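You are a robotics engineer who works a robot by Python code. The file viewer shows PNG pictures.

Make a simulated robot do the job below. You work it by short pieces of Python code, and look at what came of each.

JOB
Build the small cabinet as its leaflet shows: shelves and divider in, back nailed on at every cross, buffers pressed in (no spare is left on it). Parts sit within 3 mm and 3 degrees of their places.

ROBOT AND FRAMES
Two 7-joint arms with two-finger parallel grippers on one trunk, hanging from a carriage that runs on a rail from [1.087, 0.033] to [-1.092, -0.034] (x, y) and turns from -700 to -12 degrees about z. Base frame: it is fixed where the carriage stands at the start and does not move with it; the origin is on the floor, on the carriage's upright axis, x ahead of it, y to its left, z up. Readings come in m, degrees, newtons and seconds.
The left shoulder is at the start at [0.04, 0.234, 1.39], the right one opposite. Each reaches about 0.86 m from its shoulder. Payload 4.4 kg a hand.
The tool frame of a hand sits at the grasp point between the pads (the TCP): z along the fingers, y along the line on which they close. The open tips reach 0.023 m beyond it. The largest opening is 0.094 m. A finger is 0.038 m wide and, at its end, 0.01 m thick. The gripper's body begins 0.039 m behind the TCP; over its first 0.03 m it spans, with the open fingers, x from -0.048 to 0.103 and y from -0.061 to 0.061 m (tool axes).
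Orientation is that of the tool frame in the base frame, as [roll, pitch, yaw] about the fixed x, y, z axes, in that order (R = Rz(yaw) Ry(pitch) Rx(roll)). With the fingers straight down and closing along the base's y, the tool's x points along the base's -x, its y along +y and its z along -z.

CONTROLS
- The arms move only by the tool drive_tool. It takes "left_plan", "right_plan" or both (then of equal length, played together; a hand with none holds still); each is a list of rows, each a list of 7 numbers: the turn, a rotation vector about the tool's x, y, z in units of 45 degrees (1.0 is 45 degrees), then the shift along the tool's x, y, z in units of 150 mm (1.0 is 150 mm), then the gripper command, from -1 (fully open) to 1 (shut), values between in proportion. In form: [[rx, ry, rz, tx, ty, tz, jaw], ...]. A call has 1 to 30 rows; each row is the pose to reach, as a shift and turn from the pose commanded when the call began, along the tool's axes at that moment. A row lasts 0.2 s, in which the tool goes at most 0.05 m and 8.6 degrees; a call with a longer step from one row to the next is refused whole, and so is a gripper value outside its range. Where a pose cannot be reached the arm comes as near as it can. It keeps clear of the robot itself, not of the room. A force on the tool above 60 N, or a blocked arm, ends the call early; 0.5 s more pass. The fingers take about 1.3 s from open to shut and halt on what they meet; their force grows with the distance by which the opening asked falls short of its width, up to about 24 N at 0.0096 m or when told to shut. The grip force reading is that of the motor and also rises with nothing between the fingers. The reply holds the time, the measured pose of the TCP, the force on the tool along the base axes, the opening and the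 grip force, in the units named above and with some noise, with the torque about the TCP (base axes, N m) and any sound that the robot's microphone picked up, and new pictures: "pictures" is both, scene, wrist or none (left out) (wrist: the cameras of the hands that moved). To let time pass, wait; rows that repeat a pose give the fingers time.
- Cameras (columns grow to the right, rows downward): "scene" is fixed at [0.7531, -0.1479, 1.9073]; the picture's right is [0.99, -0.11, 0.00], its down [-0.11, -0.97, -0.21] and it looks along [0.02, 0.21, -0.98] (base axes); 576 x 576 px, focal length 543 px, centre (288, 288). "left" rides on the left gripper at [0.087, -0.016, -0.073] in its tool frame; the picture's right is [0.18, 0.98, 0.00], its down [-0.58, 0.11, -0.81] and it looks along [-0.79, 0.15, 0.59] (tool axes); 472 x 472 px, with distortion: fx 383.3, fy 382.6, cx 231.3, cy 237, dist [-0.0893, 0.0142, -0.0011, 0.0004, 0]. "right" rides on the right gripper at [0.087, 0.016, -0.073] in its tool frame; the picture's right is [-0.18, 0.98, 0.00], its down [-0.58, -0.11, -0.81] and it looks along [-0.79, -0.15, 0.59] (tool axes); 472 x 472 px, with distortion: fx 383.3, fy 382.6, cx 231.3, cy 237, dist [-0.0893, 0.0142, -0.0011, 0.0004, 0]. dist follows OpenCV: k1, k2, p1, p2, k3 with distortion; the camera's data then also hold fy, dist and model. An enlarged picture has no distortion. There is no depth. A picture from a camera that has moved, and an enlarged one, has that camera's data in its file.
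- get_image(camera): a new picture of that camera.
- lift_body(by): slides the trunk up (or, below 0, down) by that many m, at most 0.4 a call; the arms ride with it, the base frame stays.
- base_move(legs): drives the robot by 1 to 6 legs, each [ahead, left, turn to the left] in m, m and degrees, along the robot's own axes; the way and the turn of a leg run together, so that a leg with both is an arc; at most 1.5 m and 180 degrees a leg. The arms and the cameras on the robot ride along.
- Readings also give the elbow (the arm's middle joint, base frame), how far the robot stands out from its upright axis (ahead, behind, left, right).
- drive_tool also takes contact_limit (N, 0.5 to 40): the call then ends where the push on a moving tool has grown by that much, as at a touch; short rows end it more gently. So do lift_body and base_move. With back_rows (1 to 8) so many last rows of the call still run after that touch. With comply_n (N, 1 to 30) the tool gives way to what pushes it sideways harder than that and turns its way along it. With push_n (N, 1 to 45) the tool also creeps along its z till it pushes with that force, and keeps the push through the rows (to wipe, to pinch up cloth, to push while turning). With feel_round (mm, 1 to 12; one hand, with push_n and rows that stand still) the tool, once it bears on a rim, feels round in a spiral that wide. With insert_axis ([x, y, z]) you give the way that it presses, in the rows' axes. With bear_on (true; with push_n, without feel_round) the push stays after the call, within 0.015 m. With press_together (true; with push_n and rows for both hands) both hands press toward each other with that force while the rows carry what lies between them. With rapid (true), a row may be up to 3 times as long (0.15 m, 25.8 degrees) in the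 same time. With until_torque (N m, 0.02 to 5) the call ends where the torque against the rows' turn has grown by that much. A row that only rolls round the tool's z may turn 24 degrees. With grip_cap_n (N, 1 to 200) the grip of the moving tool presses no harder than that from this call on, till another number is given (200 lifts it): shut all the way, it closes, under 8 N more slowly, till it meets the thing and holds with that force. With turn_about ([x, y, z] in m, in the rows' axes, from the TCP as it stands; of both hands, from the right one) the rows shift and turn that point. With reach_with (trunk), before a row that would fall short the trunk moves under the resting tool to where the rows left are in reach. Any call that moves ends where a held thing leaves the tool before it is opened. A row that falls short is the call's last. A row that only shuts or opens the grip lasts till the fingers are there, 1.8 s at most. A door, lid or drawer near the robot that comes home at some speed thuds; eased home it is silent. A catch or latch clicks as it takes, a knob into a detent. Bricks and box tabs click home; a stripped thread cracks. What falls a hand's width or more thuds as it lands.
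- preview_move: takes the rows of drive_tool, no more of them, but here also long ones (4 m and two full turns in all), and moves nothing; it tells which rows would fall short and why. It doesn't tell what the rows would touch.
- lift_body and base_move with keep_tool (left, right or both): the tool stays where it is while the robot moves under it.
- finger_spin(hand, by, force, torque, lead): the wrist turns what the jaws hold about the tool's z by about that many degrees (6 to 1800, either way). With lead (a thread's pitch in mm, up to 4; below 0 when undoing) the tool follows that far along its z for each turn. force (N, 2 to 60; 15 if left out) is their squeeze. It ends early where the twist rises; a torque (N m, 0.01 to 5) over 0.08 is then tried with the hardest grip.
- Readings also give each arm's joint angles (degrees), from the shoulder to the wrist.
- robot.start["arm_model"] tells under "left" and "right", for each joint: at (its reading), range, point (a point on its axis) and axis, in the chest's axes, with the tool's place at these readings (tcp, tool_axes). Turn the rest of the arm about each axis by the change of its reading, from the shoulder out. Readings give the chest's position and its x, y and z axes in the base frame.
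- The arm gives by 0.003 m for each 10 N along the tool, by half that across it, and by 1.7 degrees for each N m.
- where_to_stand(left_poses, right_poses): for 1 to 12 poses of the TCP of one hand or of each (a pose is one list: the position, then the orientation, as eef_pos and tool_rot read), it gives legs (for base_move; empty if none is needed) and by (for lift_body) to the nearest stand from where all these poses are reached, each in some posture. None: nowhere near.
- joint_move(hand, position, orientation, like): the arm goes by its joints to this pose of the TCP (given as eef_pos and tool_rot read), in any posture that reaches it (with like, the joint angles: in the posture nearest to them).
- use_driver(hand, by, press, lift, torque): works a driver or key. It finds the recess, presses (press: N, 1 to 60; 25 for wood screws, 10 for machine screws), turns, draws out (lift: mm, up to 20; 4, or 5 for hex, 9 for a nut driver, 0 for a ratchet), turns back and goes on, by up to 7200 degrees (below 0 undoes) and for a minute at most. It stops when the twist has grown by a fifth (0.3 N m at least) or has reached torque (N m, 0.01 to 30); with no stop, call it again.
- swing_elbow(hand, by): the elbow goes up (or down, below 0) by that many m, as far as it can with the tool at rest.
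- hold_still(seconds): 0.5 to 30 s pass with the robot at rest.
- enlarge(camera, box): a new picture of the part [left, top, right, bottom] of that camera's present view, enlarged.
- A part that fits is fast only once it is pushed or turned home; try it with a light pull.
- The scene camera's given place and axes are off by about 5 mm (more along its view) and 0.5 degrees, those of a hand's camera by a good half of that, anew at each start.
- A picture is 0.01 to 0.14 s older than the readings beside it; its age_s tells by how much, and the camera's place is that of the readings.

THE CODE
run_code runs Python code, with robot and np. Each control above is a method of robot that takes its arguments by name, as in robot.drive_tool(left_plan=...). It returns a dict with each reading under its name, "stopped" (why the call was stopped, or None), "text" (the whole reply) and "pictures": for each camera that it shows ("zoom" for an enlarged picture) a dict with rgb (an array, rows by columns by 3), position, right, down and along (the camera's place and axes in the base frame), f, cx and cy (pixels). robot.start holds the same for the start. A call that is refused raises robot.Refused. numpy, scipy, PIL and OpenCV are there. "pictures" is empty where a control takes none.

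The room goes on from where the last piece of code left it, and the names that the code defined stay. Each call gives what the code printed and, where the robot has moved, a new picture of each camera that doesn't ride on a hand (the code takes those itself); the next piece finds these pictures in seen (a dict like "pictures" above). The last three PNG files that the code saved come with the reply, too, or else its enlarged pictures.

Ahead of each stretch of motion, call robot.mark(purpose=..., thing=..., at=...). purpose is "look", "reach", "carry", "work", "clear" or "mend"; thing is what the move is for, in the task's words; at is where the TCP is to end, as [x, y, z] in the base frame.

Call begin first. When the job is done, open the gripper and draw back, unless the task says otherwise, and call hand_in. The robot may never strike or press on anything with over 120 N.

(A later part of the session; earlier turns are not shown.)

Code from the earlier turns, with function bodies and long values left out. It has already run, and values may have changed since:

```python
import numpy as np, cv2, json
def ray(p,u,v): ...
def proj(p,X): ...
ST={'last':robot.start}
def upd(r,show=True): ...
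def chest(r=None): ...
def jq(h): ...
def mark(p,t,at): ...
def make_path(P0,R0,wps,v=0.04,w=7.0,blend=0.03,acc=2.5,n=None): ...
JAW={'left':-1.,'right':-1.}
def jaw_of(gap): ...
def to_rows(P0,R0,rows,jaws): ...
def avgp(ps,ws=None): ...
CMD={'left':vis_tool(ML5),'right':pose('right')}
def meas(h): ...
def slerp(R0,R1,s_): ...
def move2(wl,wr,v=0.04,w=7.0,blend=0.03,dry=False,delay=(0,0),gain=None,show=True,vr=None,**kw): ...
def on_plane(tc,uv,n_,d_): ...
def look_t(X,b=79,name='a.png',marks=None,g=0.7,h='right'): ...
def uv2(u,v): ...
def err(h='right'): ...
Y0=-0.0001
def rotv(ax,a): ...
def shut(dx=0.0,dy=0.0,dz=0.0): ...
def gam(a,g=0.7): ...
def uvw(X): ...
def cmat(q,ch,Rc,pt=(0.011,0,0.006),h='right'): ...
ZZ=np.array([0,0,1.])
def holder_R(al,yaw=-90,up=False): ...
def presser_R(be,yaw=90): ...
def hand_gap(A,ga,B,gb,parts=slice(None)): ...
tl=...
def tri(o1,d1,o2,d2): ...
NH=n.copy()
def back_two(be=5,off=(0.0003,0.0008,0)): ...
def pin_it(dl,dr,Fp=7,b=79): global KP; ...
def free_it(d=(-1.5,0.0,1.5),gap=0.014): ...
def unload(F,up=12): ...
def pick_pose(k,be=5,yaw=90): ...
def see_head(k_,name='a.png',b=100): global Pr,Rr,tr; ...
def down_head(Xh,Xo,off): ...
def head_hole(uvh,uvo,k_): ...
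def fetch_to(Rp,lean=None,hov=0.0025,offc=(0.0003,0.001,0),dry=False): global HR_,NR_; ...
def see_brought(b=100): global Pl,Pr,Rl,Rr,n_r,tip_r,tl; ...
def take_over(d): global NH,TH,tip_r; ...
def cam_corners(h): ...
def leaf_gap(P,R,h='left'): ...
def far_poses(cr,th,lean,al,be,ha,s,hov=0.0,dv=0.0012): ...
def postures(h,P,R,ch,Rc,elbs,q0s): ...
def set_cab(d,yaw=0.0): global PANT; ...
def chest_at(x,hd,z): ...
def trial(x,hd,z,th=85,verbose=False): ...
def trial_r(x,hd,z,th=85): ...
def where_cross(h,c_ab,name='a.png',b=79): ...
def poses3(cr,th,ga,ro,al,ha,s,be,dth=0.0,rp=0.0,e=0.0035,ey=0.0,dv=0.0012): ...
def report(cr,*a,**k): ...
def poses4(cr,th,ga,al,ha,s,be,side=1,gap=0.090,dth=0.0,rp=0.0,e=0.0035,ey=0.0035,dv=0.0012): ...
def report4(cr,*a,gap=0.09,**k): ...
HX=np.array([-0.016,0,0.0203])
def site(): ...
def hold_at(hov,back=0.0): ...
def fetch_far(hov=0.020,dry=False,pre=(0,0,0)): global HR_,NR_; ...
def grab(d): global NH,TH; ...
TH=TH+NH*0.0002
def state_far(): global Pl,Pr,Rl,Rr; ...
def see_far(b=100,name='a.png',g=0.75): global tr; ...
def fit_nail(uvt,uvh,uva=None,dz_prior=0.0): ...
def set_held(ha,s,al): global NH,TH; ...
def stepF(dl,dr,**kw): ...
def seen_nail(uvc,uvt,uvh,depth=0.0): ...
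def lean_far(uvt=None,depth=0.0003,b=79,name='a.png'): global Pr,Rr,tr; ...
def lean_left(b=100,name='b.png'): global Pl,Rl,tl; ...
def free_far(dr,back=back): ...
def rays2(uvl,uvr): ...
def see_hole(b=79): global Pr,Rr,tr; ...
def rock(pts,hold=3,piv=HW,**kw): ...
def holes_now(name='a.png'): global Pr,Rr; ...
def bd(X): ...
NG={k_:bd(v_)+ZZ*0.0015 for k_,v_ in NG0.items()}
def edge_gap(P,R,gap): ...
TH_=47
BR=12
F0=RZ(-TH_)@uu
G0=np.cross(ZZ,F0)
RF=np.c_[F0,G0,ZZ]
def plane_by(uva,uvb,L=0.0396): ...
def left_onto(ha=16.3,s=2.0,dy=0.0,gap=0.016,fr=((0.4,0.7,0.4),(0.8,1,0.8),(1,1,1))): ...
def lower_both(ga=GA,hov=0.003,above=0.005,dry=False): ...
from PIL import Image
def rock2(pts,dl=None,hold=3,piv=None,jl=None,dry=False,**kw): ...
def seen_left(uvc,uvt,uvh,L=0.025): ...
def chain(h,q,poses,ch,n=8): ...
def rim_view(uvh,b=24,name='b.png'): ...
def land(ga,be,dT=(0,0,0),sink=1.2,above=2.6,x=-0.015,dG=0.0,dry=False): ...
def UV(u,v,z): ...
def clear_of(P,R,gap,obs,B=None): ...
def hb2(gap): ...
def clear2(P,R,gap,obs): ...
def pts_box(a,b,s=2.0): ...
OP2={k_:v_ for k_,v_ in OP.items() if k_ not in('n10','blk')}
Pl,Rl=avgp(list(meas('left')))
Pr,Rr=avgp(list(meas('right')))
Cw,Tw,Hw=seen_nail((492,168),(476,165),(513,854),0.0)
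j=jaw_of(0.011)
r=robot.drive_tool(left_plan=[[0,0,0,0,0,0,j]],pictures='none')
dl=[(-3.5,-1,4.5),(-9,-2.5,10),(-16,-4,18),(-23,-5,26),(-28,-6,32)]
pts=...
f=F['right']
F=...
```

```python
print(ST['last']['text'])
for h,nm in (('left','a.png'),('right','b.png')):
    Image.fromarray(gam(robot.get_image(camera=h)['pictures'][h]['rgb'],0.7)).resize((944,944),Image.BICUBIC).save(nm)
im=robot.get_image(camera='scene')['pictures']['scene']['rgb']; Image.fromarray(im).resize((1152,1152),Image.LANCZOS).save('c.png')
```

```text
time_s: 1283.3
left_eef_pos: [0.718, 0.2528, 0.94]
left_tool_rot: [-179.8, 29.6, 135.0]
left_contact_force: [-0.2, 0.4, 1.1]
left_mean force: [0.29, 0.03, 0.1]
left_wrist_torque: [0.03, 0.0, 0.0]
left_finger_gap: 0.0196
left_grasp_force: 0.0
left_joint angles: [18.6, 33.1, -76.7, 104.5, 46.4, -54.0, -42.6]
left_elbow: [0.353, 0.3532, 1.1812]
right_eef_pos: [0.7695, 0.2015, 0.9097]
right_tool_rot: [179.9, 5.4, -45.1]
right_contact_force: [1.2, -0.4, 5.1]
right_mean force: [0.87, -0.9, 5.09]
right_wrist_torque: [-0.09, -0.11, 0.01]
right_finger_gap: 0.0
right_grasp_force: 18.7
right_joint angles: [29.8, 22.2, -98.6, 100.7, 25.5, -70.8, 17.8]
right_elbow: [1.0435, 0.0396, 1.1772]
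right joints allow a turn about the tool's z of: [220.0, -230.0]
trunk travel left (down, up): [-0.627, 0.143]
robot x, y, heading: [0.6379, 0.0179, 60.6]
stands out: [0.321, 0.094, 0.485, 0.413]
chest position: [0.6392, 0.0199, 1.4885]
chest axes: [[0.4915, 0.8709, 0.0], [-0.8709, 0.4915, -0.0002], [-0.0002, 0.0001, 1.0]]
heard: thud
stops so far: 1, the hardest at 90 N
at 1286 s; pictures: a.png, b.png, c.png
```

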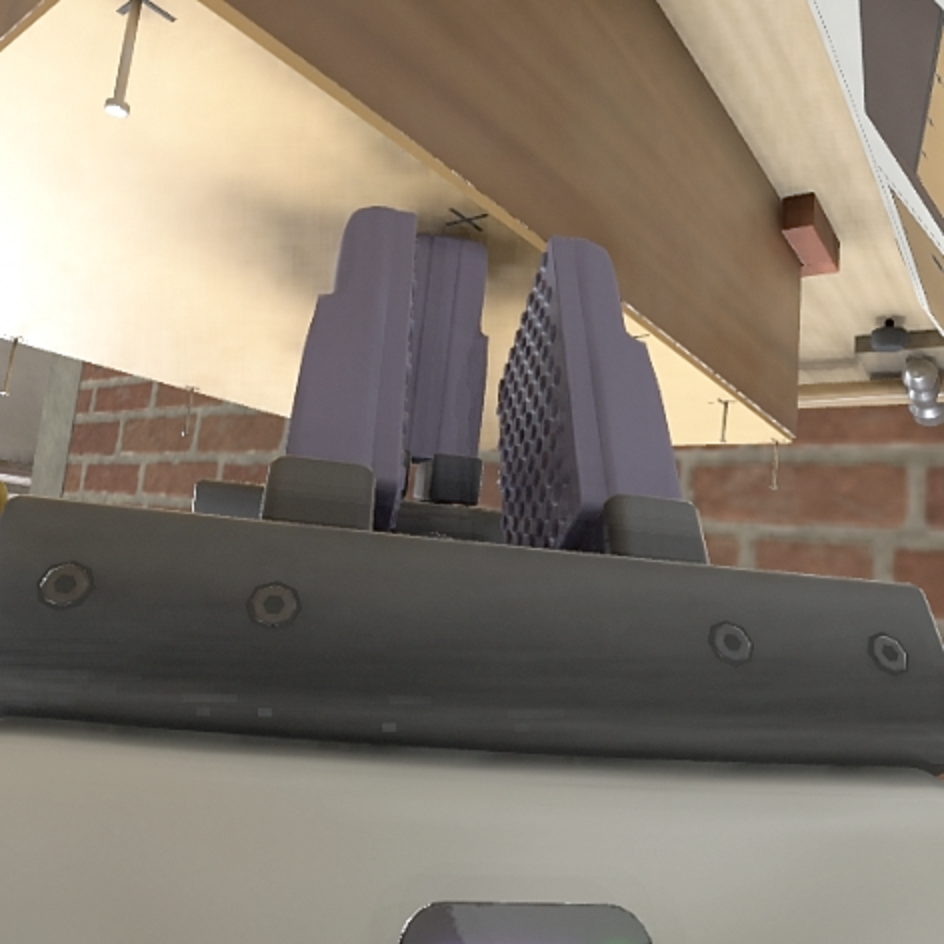

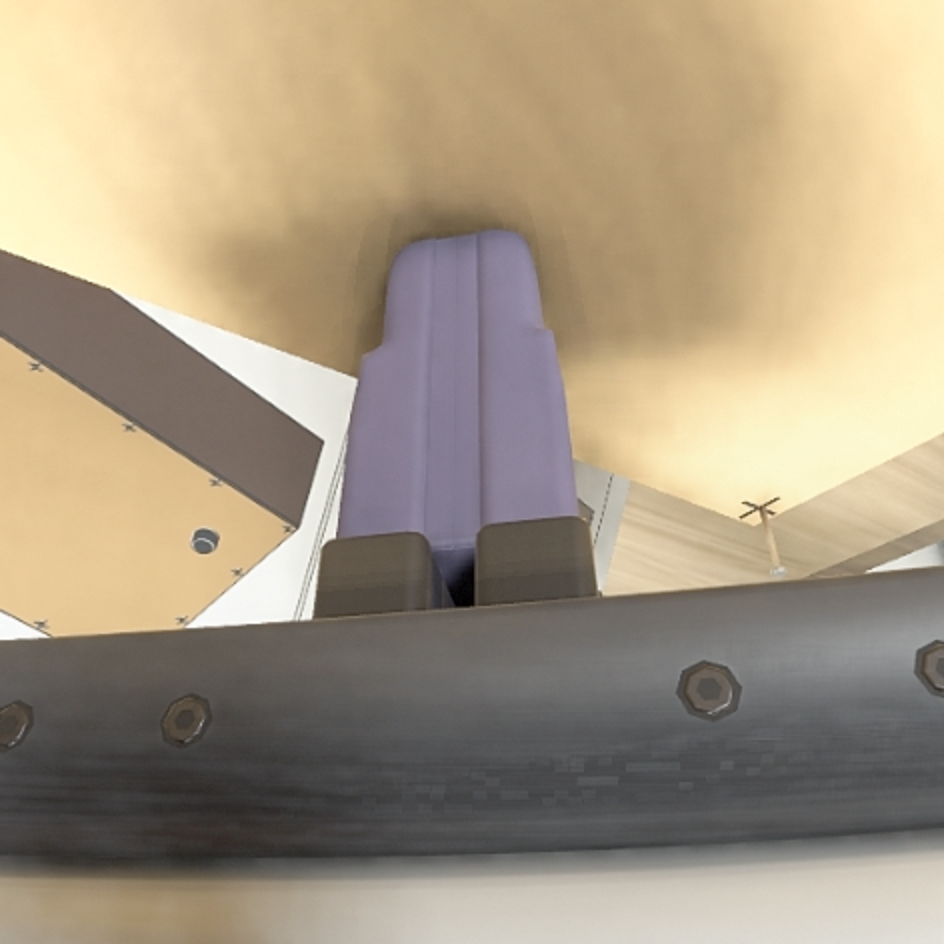

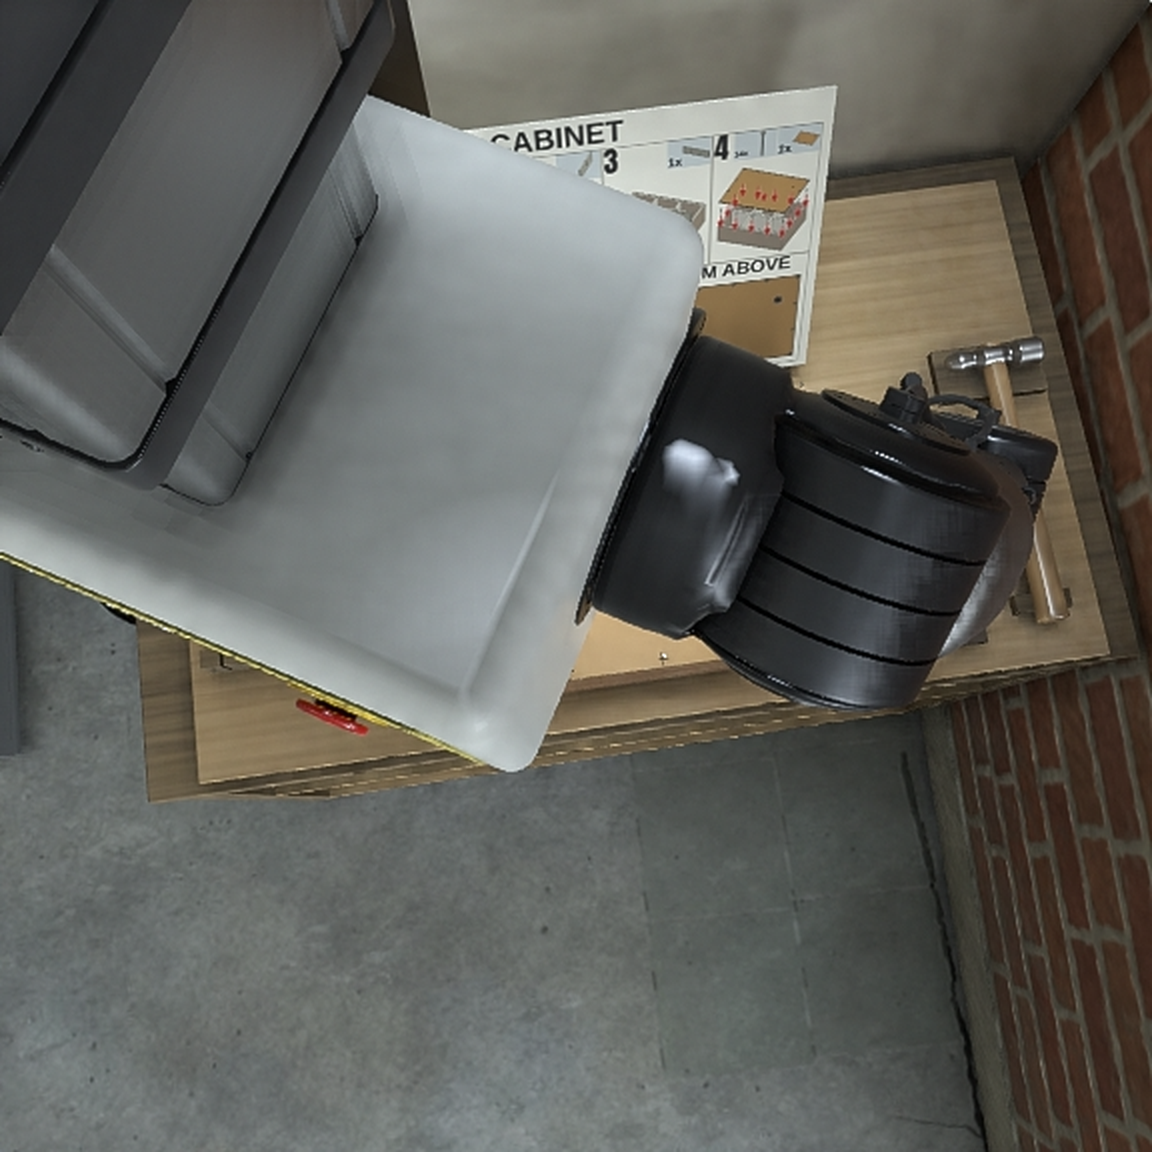

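```python
k=(0,0); Pk,Rk_=pick_pose(k,BR,90-TH_); Pw,Rw=hold_at(0.024,0.010)
for h in CMD: CMD[h]=avgp(list(meas(h)))
Pl,Rl=CMD['left']; Pr,Rr=CMD['right']
OP3={k_:v_ for k_,v_ in OP2.items() if k_!='n00'}; OP3['car']=np.vstack([OP3['car'],pts_box((180,20,790),(180.01,60,885),4),pts_box((150,20,885),(180,60,885.01),4)]); OP3['c1']=pts_box((170.7,40.2,886),(174.3,43.8,910)); OP3['f']=np.vstack([pts_box((u-2,120.5,886),(u+2,124.5,904)) for u in (0,90)])
wl=[(Pw,Rw,jaw_of(0.016))]
wr=[(np.r_[Pr[:2]+[0.006,-0.006],0.966],Rr,JAW['right']),(np.r_[Pk[:2]+[0.008,-0.004],0.962],Rk_,jaw_of(0.018)),(Pk+ZZ*0.06+[0.004,0,0],Rk_),(Pk+ZZ*0.014,Rk_)]
rows=make_path(*CMD['right'],wr,0.04,5,0.02)
o=[clear2(x[0],x[1],0.018,OP3) for x in rows]; g={k_:min(x[k_] for x in o) for k_ in OP3}; print(g,round(min(hand_gap(CMD['left'],0.02,x[:2],0.003) for x in rows[:4]),4))
if min(v_[0] for v_ in g.values())>12:
    mark('mend','nail',Pk)
    r=move2(wl+[wl[-1]],wr+[wr[-1]],v=0.006,vr=0.04,w=5,blend=0.02,gain=0,delay=(4,0),show=False,pictures='none'); print(r['stopped'],r['right_joint angles'],r['left_contact_force'],(err('left')*1000).round(1))
    see_head(k)
    for h,nm in (('left','c.png'),('right','b.png')):
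        Image.fromarray(gam(robot.get_image(camera=h)['pictures'][h]['rgb'],0.7)).resize((944,944),Image.BICUBIC).save(nm)
```

```text
{'car': (20.8, 5), 'c2': (27.4, 0), 'c3': (48.0, 5), 'c1': (41.1, 1), 'f': (47.7, 1)} 0.0073
None [34.3, 55.1, -108.1, 79.8, 57.6, -15.9, -27.1] [0.1, 0.1, -0.6] [ 1.4  0.5 -1.6]
head in tool [-13.8  -1.   31.8] expected [-13.8  -1.   31.8] dia None err [0.8 0.9 2.2]
at 1290 s; pictures: scene, a.png, c.png, b.png
```

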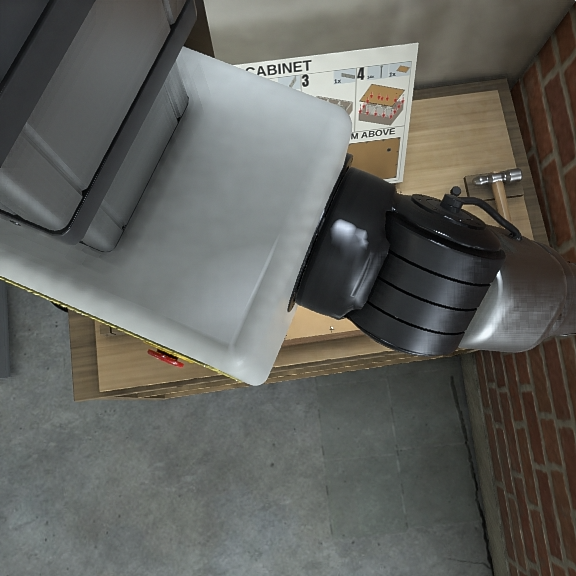

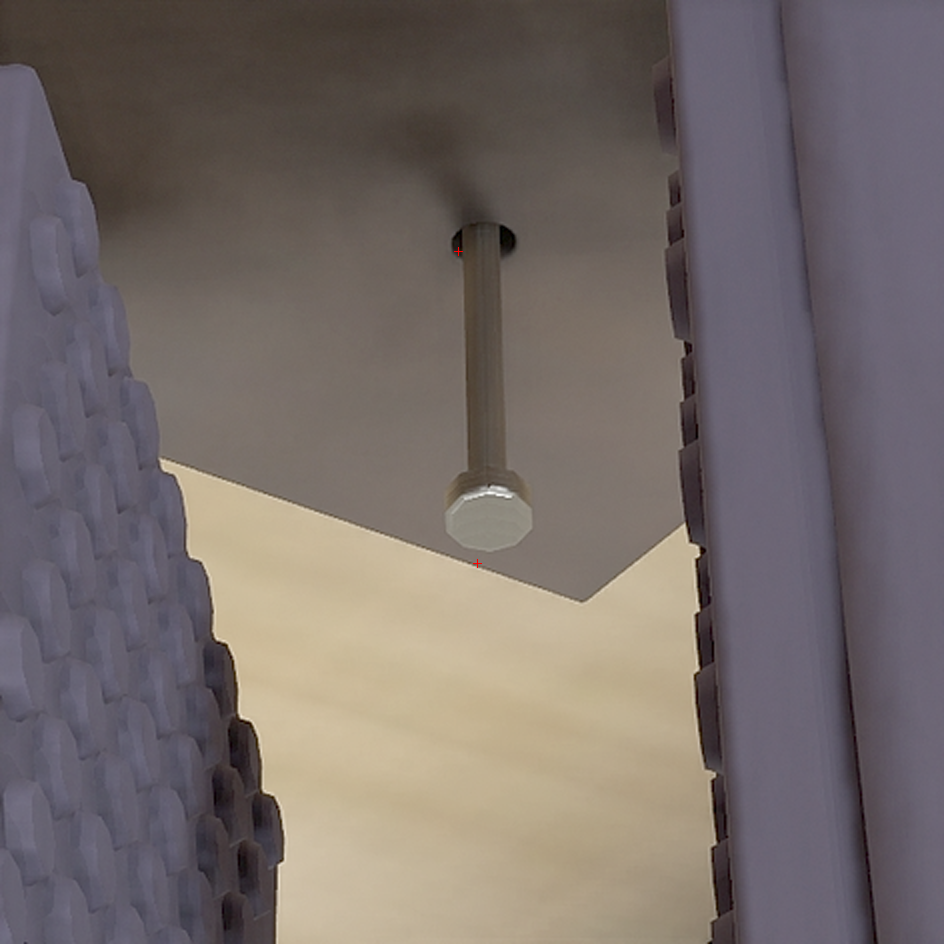

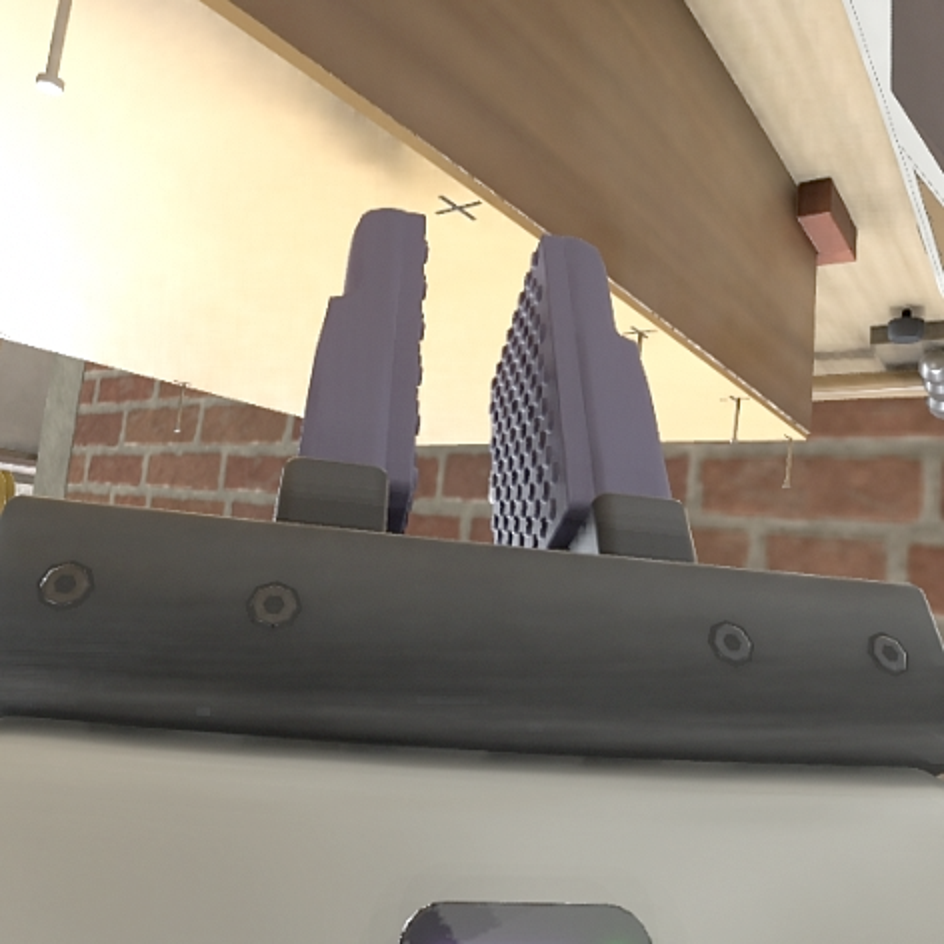

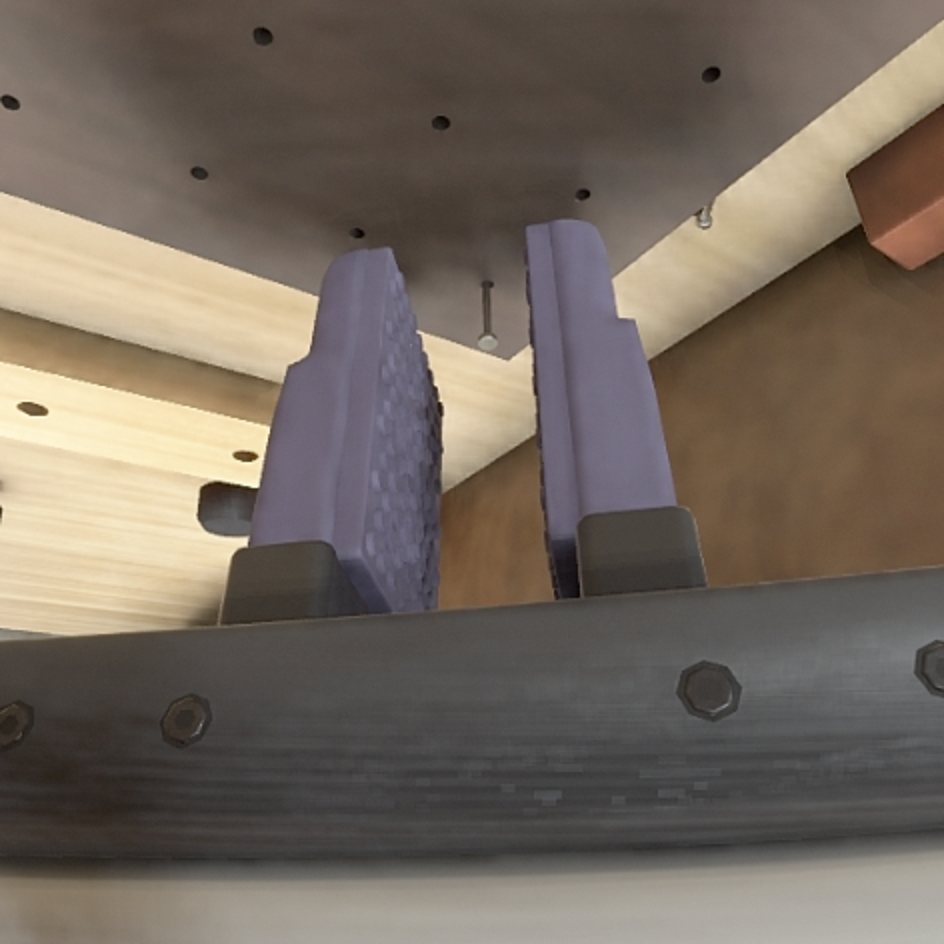

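```python
zb=0.7862; NG[k][2]=zb+0.0165
Xh,Xo,off=head_hole((489,524),(484,242),k); print((RF.T@off*1000).round(1))
Hw=Pr+Rr@Xh; R2=rotv(G0,2.0)@Rr; P2=Hw-R2@(HX+[0.001,Y0,-0.0006]); Pc,Rc=CMD['right']; E=Rc@err(); d=P2-Pr+E*0.5; Re=R2@Rr.T@Rc
print((RF.T@d*1000).round(1))
rows=[(Pc+np.r_[d[:2]*a,d[2]*b],slerp(Rc,Re,a)) for a,b in zip((0.7,1,1,1),(0.3,0.75,1,1))]
mark('reach','nail',P2); r=robot.drive_tool(right_plan=to_rows(Pc,Rc,rows,[JAW['right']]*len(rows)),pictures='none'); upd(r,False); CMD['right']=rows[-1]; print(r['right_contact_force'])
Pr,Rr=avgp(list(meas('right'))); tr=look_t(Rr.T@(Hw-ZZ*0.004-Pr),79,'a.png',g=0.6,marks=[Rr.T@(Hw-Pr)]); print((Rr.T@(Hw-Pr)*1000).round(1),(err()*1000).round(1))
```

```text
head [-11.3  -0.1  31.3] hole [-11.8  -0.1  48.5] head off the hole [ 2.9 -2.9  0. ]
[4.1 0.  0. ]
[  1.9  -0.5 -13.9]
[-0.4, 0.1, -0.2]
[-14.   -0.2  19.2] [-0.7  0.6  1.5]
at 1291 s; pictures: scene, a.png
```

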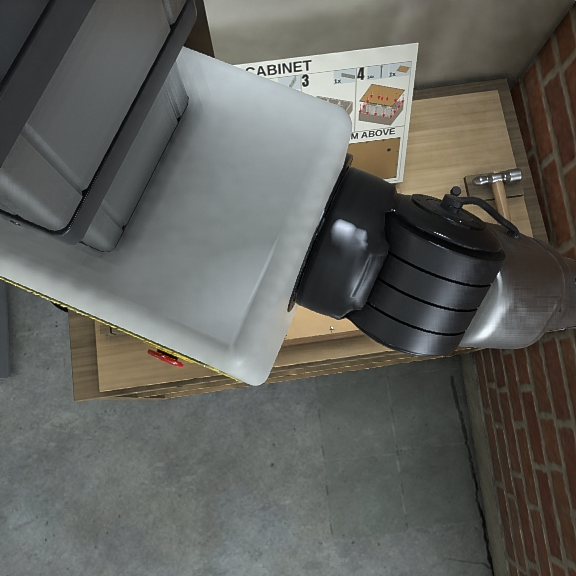

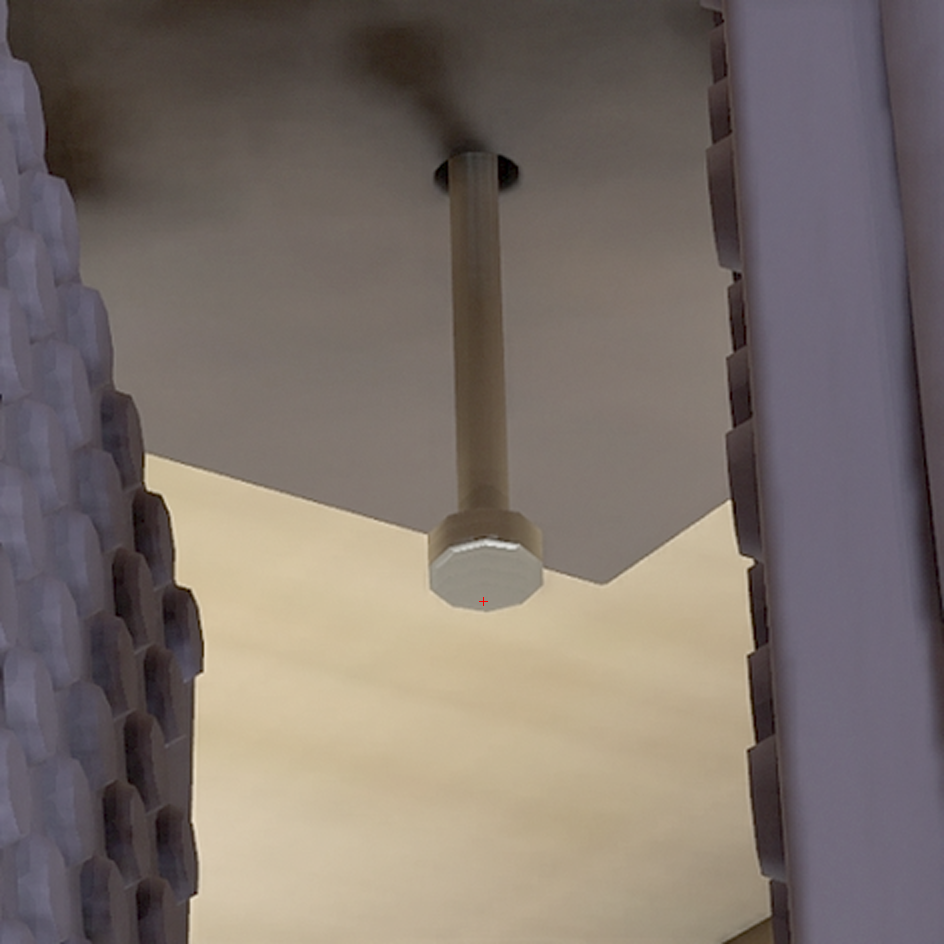

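```python
for dz in (0.0155,0.016,0.0165):
    Xh=on_plane(tr,uv2(486,577),Rr[2],zb+dz-Pr[2]); Xo=on_plane(tr,uv2(477,173),Rr[2],zb-Pr[2]); off=Rr@(Xh-Xo); off[2]=0
    print((Xh*1000).round(1),(RF.T@off*1000).round(1),'size',round(114.8/2*((Xh-tr['position'])@tr['along'])/tr['f']*1000,3),'hole',uvw(Pr+Rr@Xo))
```

```text
[-14.2  -0.1  20.3] [2.4 0.2 0. ] size 3.379 hole [245.3 -38.6 786.2]
[-13.4  -0.   19.6] [3.4 0.1 0. ] size 3.352 hole [245.3 -38.6 786.2]
[-12.6   0.1  18.8] [ 4.3 -0.   0. ] size 3.325 hole [245.3 -38.6 786.2]
at 1291 s; pictures: none, as the robot has not moved
```

```python
P,R=CMD['right']; HR_=np.array([-0.0138,0,0.0199]); NR_=rotv(np.array([0,1.,0]),15)@np.array([0,0,1.]); T_=HR_+NR_*0.0262
Rfetch=presser_R(24.5,90-TH_); Pe=site()+ZZ*0.024-Rfetch@T_
r=shut()
if 0.0015<r['right_finger_gap']<0.003:
    P,R=CMD['right']; o=-F0*0.0036; o2=-F0*0.0032
    P2=np.r_[P[:2]+o2[:2],0.96]; P3=Pe+F0*0.02+ZZ*0.025
    rows=make_path(P+o2+ZZ*0.02,R,[(P2,R),(np.r_[P2[:2]*0.75+P3[:2]*0.25,0.985],slerp(R,Rfetch,0.3)),(P3,Rfetch),(Pe+F0*0.005+ZZ*0.005,Rfetch),(Pe,Rfetch)],0.04,7,0.016)
    rows=[(P+o*0.7+ZZ*0.0004,R,0),(P+o+ZZ*0.001,R,0),(P+o+ZZ*0.003,R,0),(P+o2+ZZ*0.009,R,0),(P+o2+ZZ*0.02,R,0)]+rows+[rows[-1]]
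    tips=np.array([uvw(x[0]+x[1]@T_) for x in rows]); print(tips[7:].round(0).tolist(),'gap to left',round(min(hand_gap(CMD['left'],0.016,x[:2],0.003) for x in rows[-6:]),4))
    g=[clear2(x[0],x[1],0.003,OP3) for x in rows]; print({k_:min(x[k_] for x in g) for k_ in OP3})
    mark('carry','nail',Pe); r=robot.drive_tool(right_plan=to_rows(P,R,rows,[1.0]*len(rows)),pictures='none'); upd(r,False); CMD['right']=rows[-1][:2]
    print(len(rows),r['stopped'],r['right_finger_gap'],r['right_contact_force'],'err',(err()*1000).round(1)); see_brought()
    rim_view(tuple((proj(tl,[Rl.T@(Pr+Rr@HR_-Pl)])[0]*2+.5).tolist()))
```

```text
shut 0.002 24.0 [-0.9, 0.5, 0.4]
[[246.0, -39.0, 864.0], [246.0, -39.0, 901.0], [228.0, -31.0, 924.0], [195.0, -15.0, 934.0], [162.0, 0.0, 943.0], [128.0, 16.0, 942.0], [94.0, 32.0, 941.0], [59.0, 48.0, 940.0], [25.0, 63.0, 938.0], [-9.0, 79.0, 937.0], [-43.0, 95.0, 935.0], [-75.0, 111.0, 930.0], [-86.0, 121.0, 915.0], [-89.0, 124.0, 909.0], [-89.0, 124.0, 909.0]] gap to left 0.0077
{'car': (20.3, 5), 'c2': (43.8, 5), 'c3': (47.6, 5), 'c1': (60.9, 1), 'f': (58.3, 1)}
22 None 0.002 [0.3, -0.5, -0.5] err [-0.9 -0.5  1.4]
tip-cross [-0.4  2.1 22.9] tip in left [-15.1   0.2  40.3] ha 15.7 s -8.1 al 39.8 err l [ 1.3  0.6 -1.1]
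marks [[530.0, -280.0], [508.0, 208.0], [435.0, 807.0]]
model: view above the head plane -0.6 head seen - model [ 0. -0.  0.] dist 157.3
px per mm 70.5
at 1297 s; pictures: scene, a.png, b.png
```

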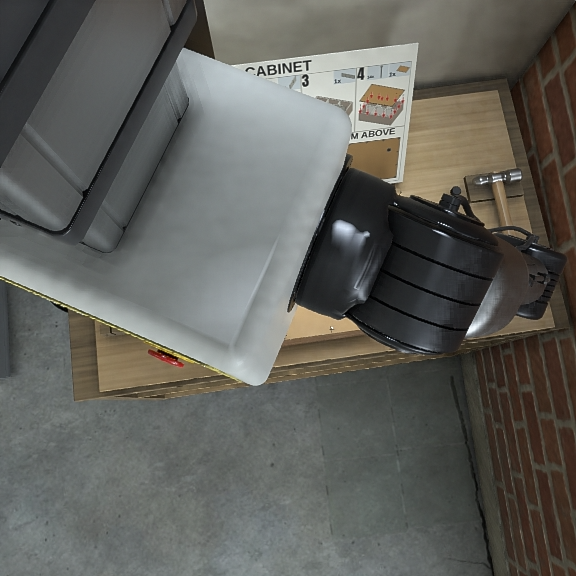

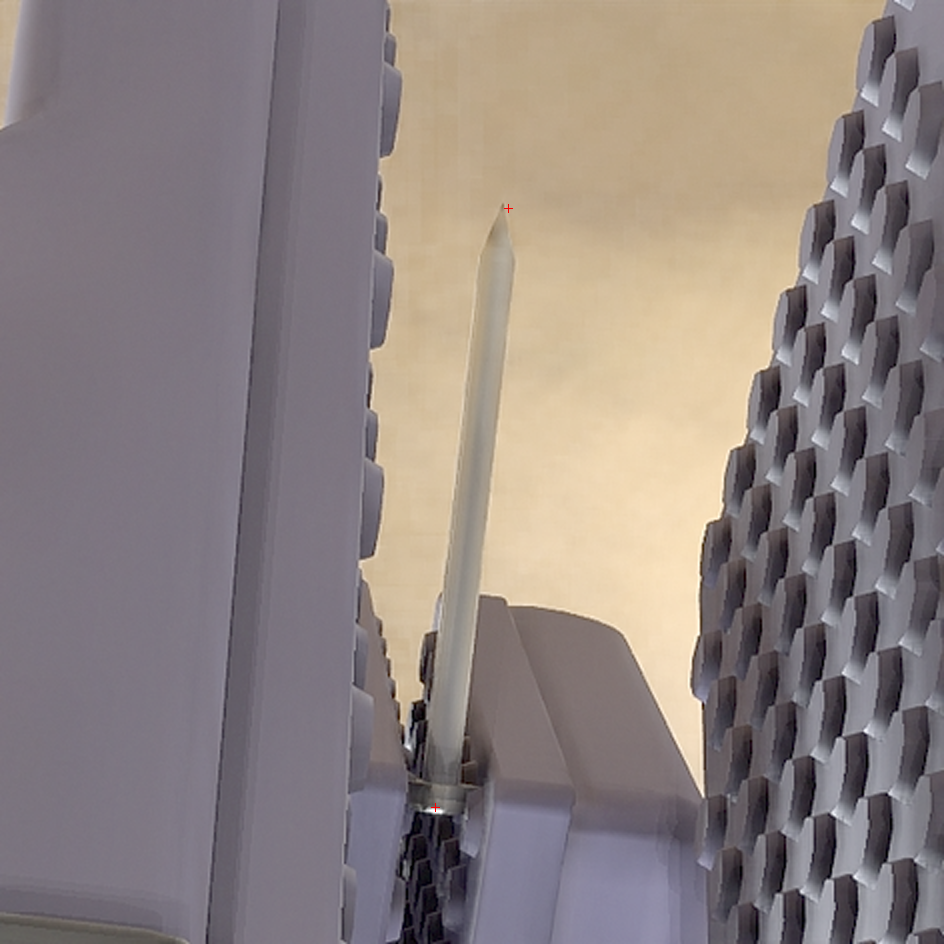

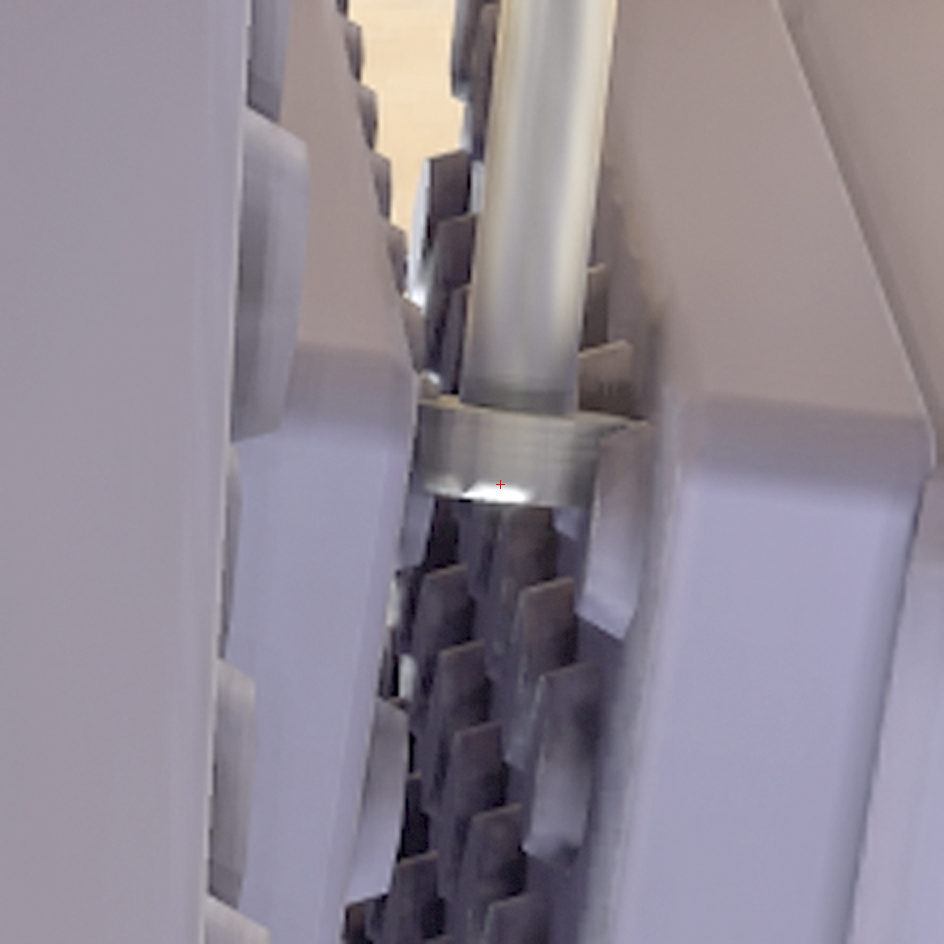

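```python
NR_=rotv(np.array([0,1.,0]),13.7)@np.array([0,0,1.]); tip_r=HR_+NR_*0.0262; n_r=NR_
left_onto(15.8,0.4,0.1)
```

```text
move [-6.4  0.2  5.2]
F [-0.48, -0.21, 0.14] gap 0.017 err [ 0.2 -1.6 -0.8] 
[0.08, -0.38, -0.17]
tip-cross [-0.9  2.6 23.3] tip in left [-7.2  2.1 34. ] ha 16.1 s 1.7 al 41.2 err l [ 0.2 -1.6 -0.8]
marks [[530.0, -331.0], [511.0, 190.0], [430.0, 829.0]]
at 1298 s; pictures: scene, a.png
```

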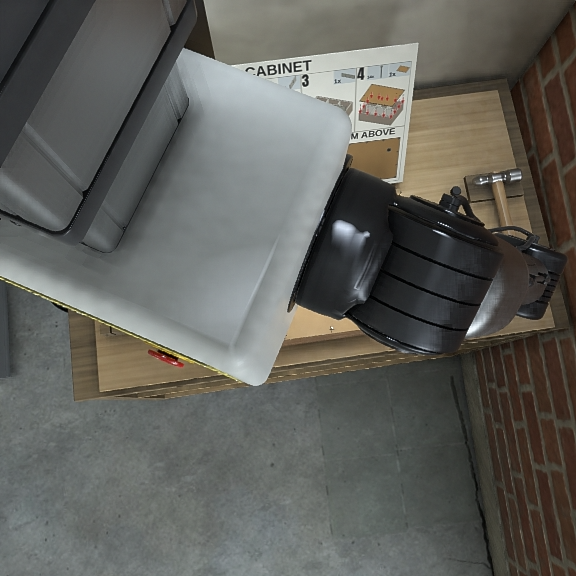

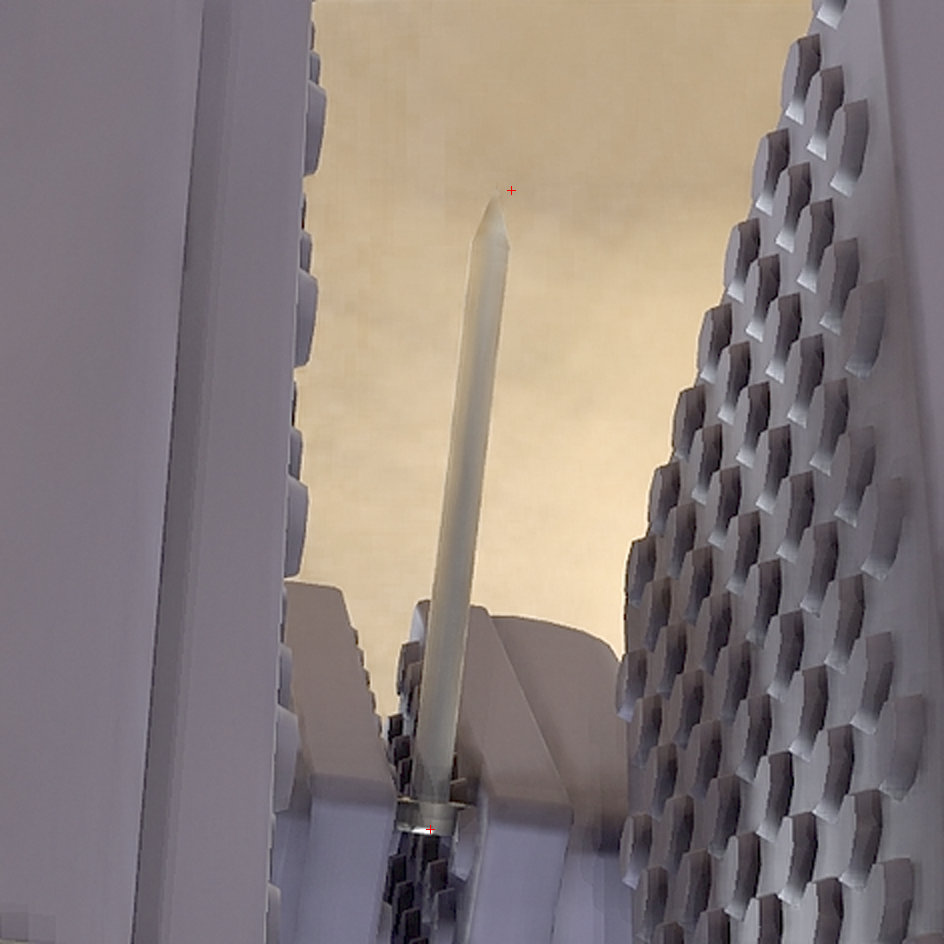

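```python
grab((1.0,1.7,0.8))
```

```text
0.0007 24.5 [0.24, -0.05, -0.03] [-0.24, -0.21, 0.2]
tip-cross [-1.   2.5 23.3] tip in left [-7.8  0.7 33.2] ha 15.1 s 1.6 al 41.6 err l [ 0.  -2.2 -0.7]
marks [[534.0, -342.0], [513.0, 182.0], [436.0, 822.0]]
at 1300 s; pictures: scene, a.png
```

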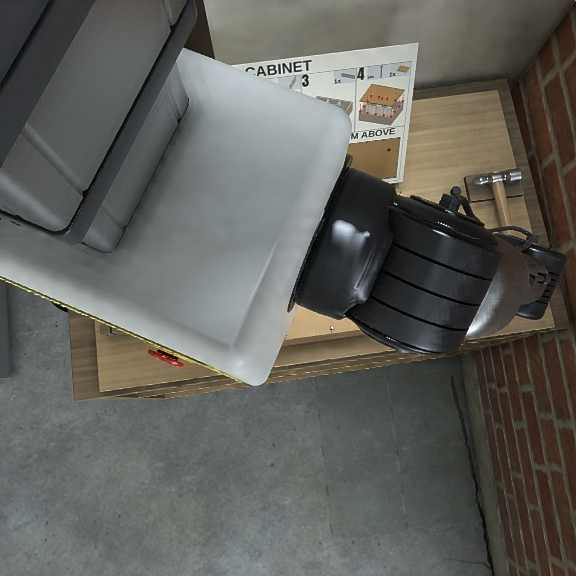

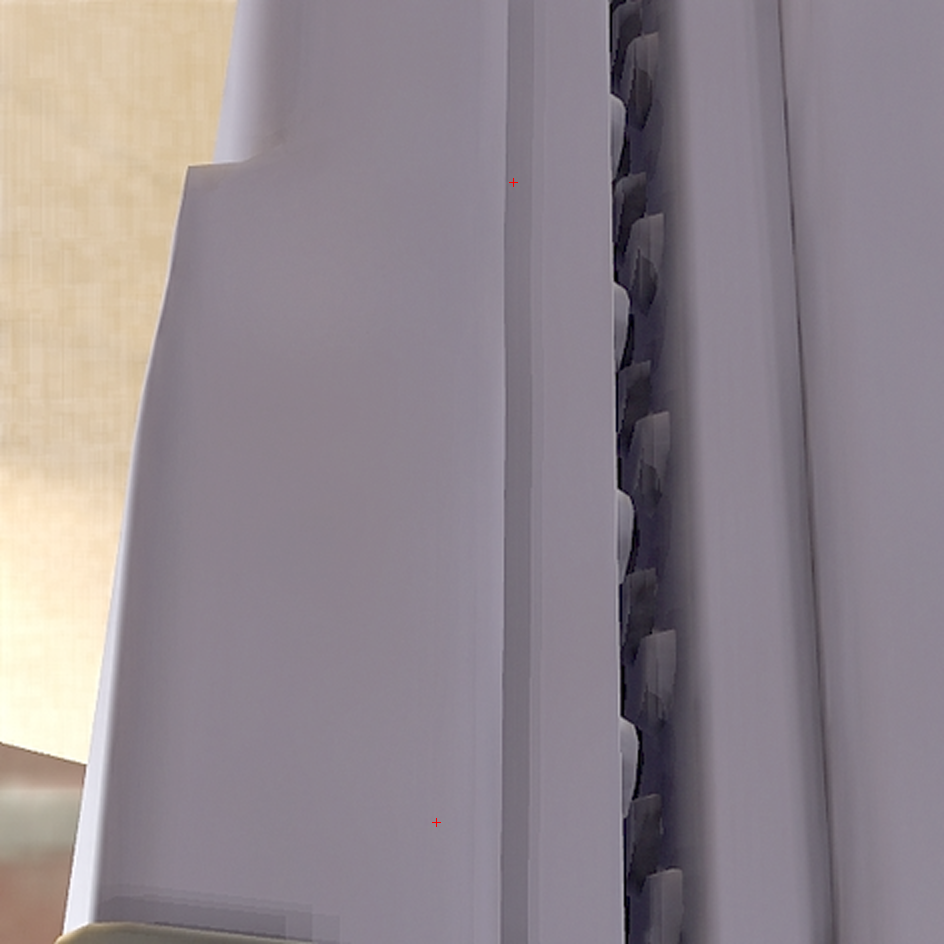

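```python
set_held(14.7,2.2,41.0); PP=np.array([-0.0115,0,0.023]); Rpress=presser_R(24.0,90-TH_)
Rh=holder_R(30,-90-TH_); Pe=site()-Rh@TH; H=site()-Rh@NH*0.0262
for x in (-0.0115,-0.0125,-0.0135): print(x,[round(hand_gap((Pe,Rh),0.001,(H-Rpress@[x,0,0.023],Rpress),0.0,s_)*1000,1) for s_ in (slice(0,2),slice(2,None))])
lower_both(30,hov=0.002)
```

```text
-0.0115 [1.5, 4.0]
-0.0125 [2.1, 4.6]
-0.0135 [2.7, 5.2]
lean 11.0 edge when down 0.0 leaf [-0.0002  0.0337  0.0505]
gaps [3.8, 6.8, 6.6, 6.2, 5.9, 5.7, 5.6, 5.6, 5.6]
None 0.0007 23.8 0.0204 [-0.17, -0.18, -0.09] [-0.22, -0.03, -0.3]
FGZ: tip [ 0.4 -0.   2.1] head [ 5.5 -0.  27.8] finger [ 8.8 -1.5 31.4] head in right [-13.1  -1.5  27.6]
marks [[462.0, 128.0], [452.0, 190.0], [490.0, 878.0]]
at 1303 s; pictures: scene, a.png
```

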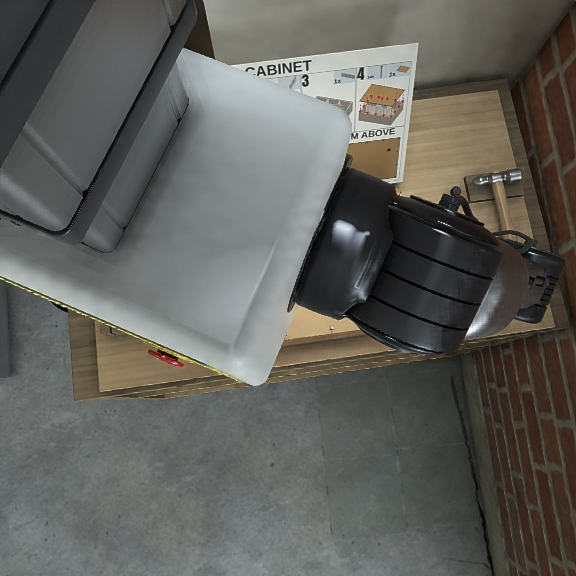

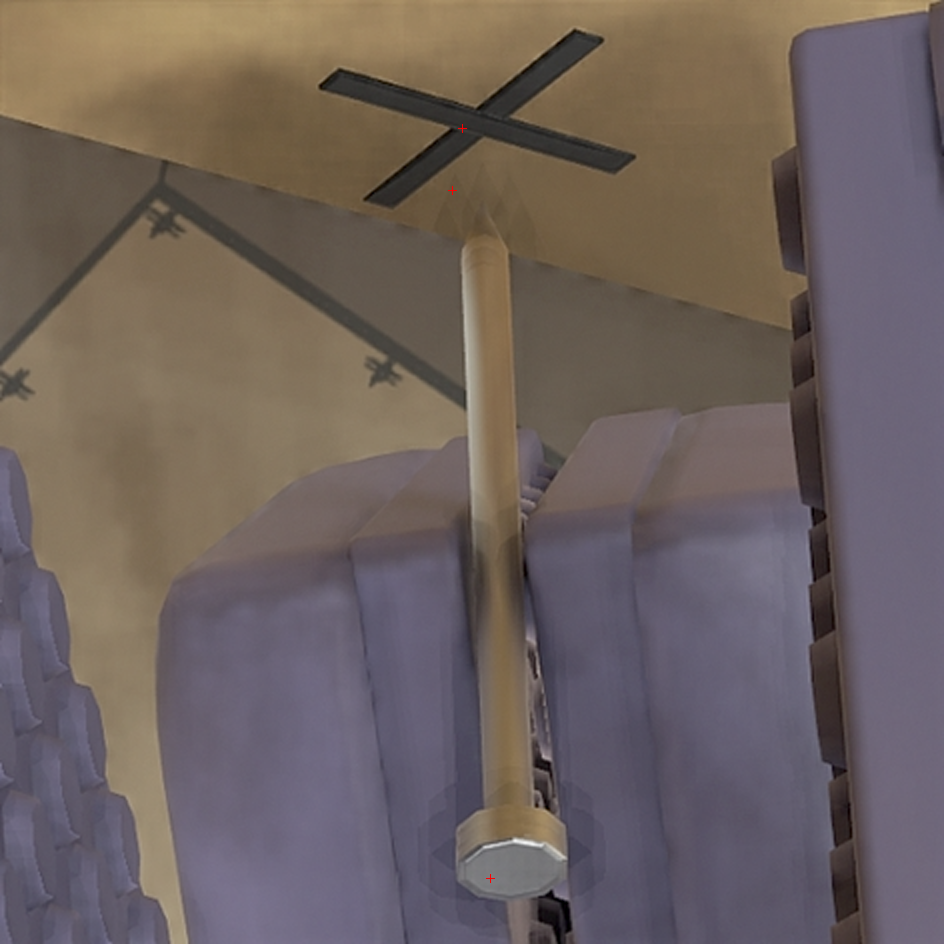

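```python
mark('carry','nail',Pl-ZZ*0.002)
F=stepF([(0.7,0,-0.9),(0.9,0,-2.6),(0.9,0,-3.9)],[(-0.3,0.3,-1.2),(-0.8,0.5,-2.6),(-1.1,0.5,-3.4)],hold=3)
see_far(79); print('err',(err()*1000).round(1))
```

```text
FL [0.5 0.2 4.2] FR [ 0.4 -0.2 -0.2] gaps 0.0007 0.0204 grip 24.0  []
FGZ: tip [ 1.  -0.6 -0.3] head [ 6.  -0.5 25.4] finger [ 8.2  0.1 28.2] head in right [-12.4   0.6  26.5]
marks [[455.0, 163.0], [453.0, 147.0], [496.0, 845.0]]
err [0.7 0.1 0.6]
at 1304 s; pictures: scene, a.png
```

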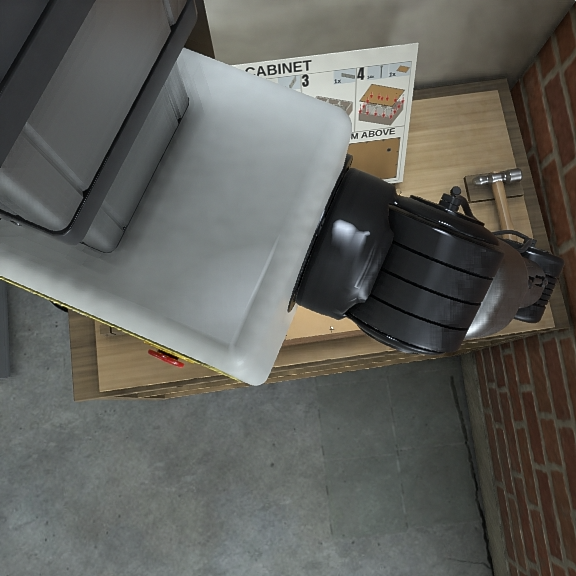

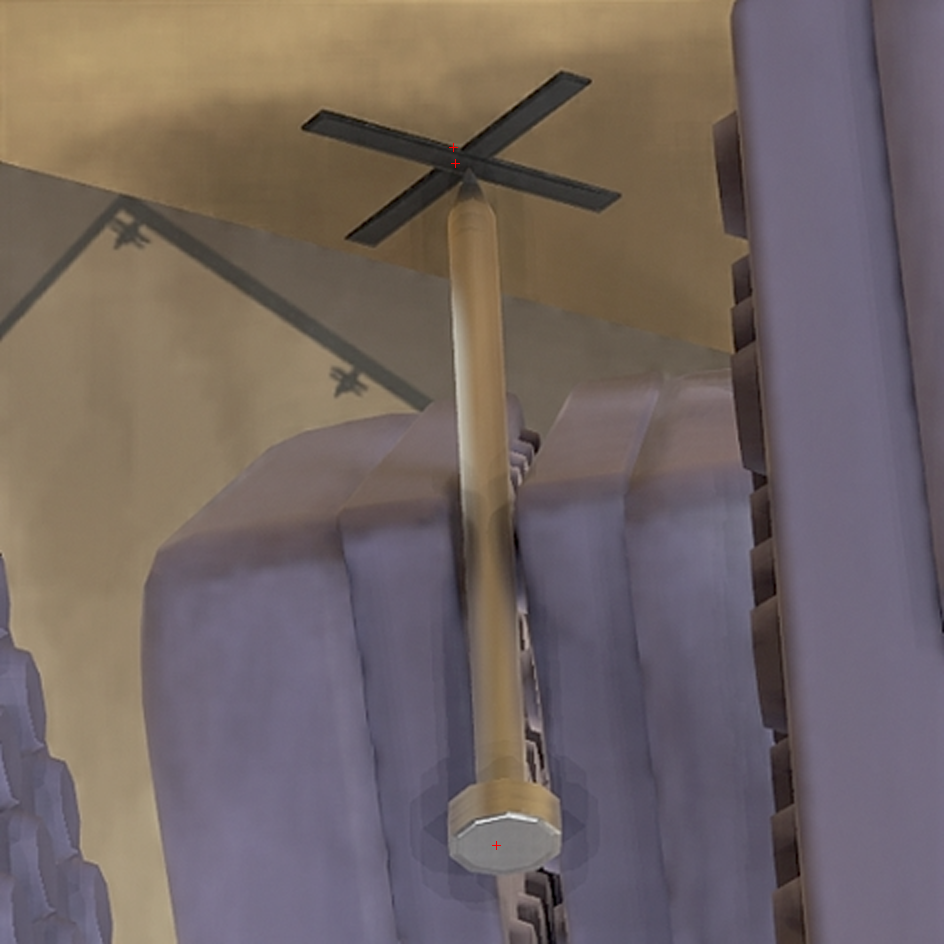

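```python
Cw,Tw,Hw=seen_nail((463,160),(470,169),(505,845),0.0003)
o,d=ray(tr,*uv2(505,845)); d=Rr@d/np.linalg.norm(d); print('view',np.degrees(np.arcsin(-d[2])))
t2=look_t(Rr.T@(Tw-Pr),24,'b.png',g=0.5,marks=[Rr.T@(Cw-Pr)])
t2=look_t(Rr.T@(Hw-Pr),24,'c.png',g=0.7,marks=[Rr.T@(Hw-Pr)]); print('px per mm',t2['f']*2/((Rr.T@(Hw-Pr)-t2['position'])@t2['along']*1000))
```

```text
point - cross FG [-0.7 -0.1] uv [-0.5  0.4] lean F,G [12.3  0.4] head in right [-12.7   0.8  26.8] cross - model [ 0.1 -0.3 -0. ]
view 20.104982709303304
px per mm 81.26783387540155
at 1304 s; pictures: b.png, c.png
```

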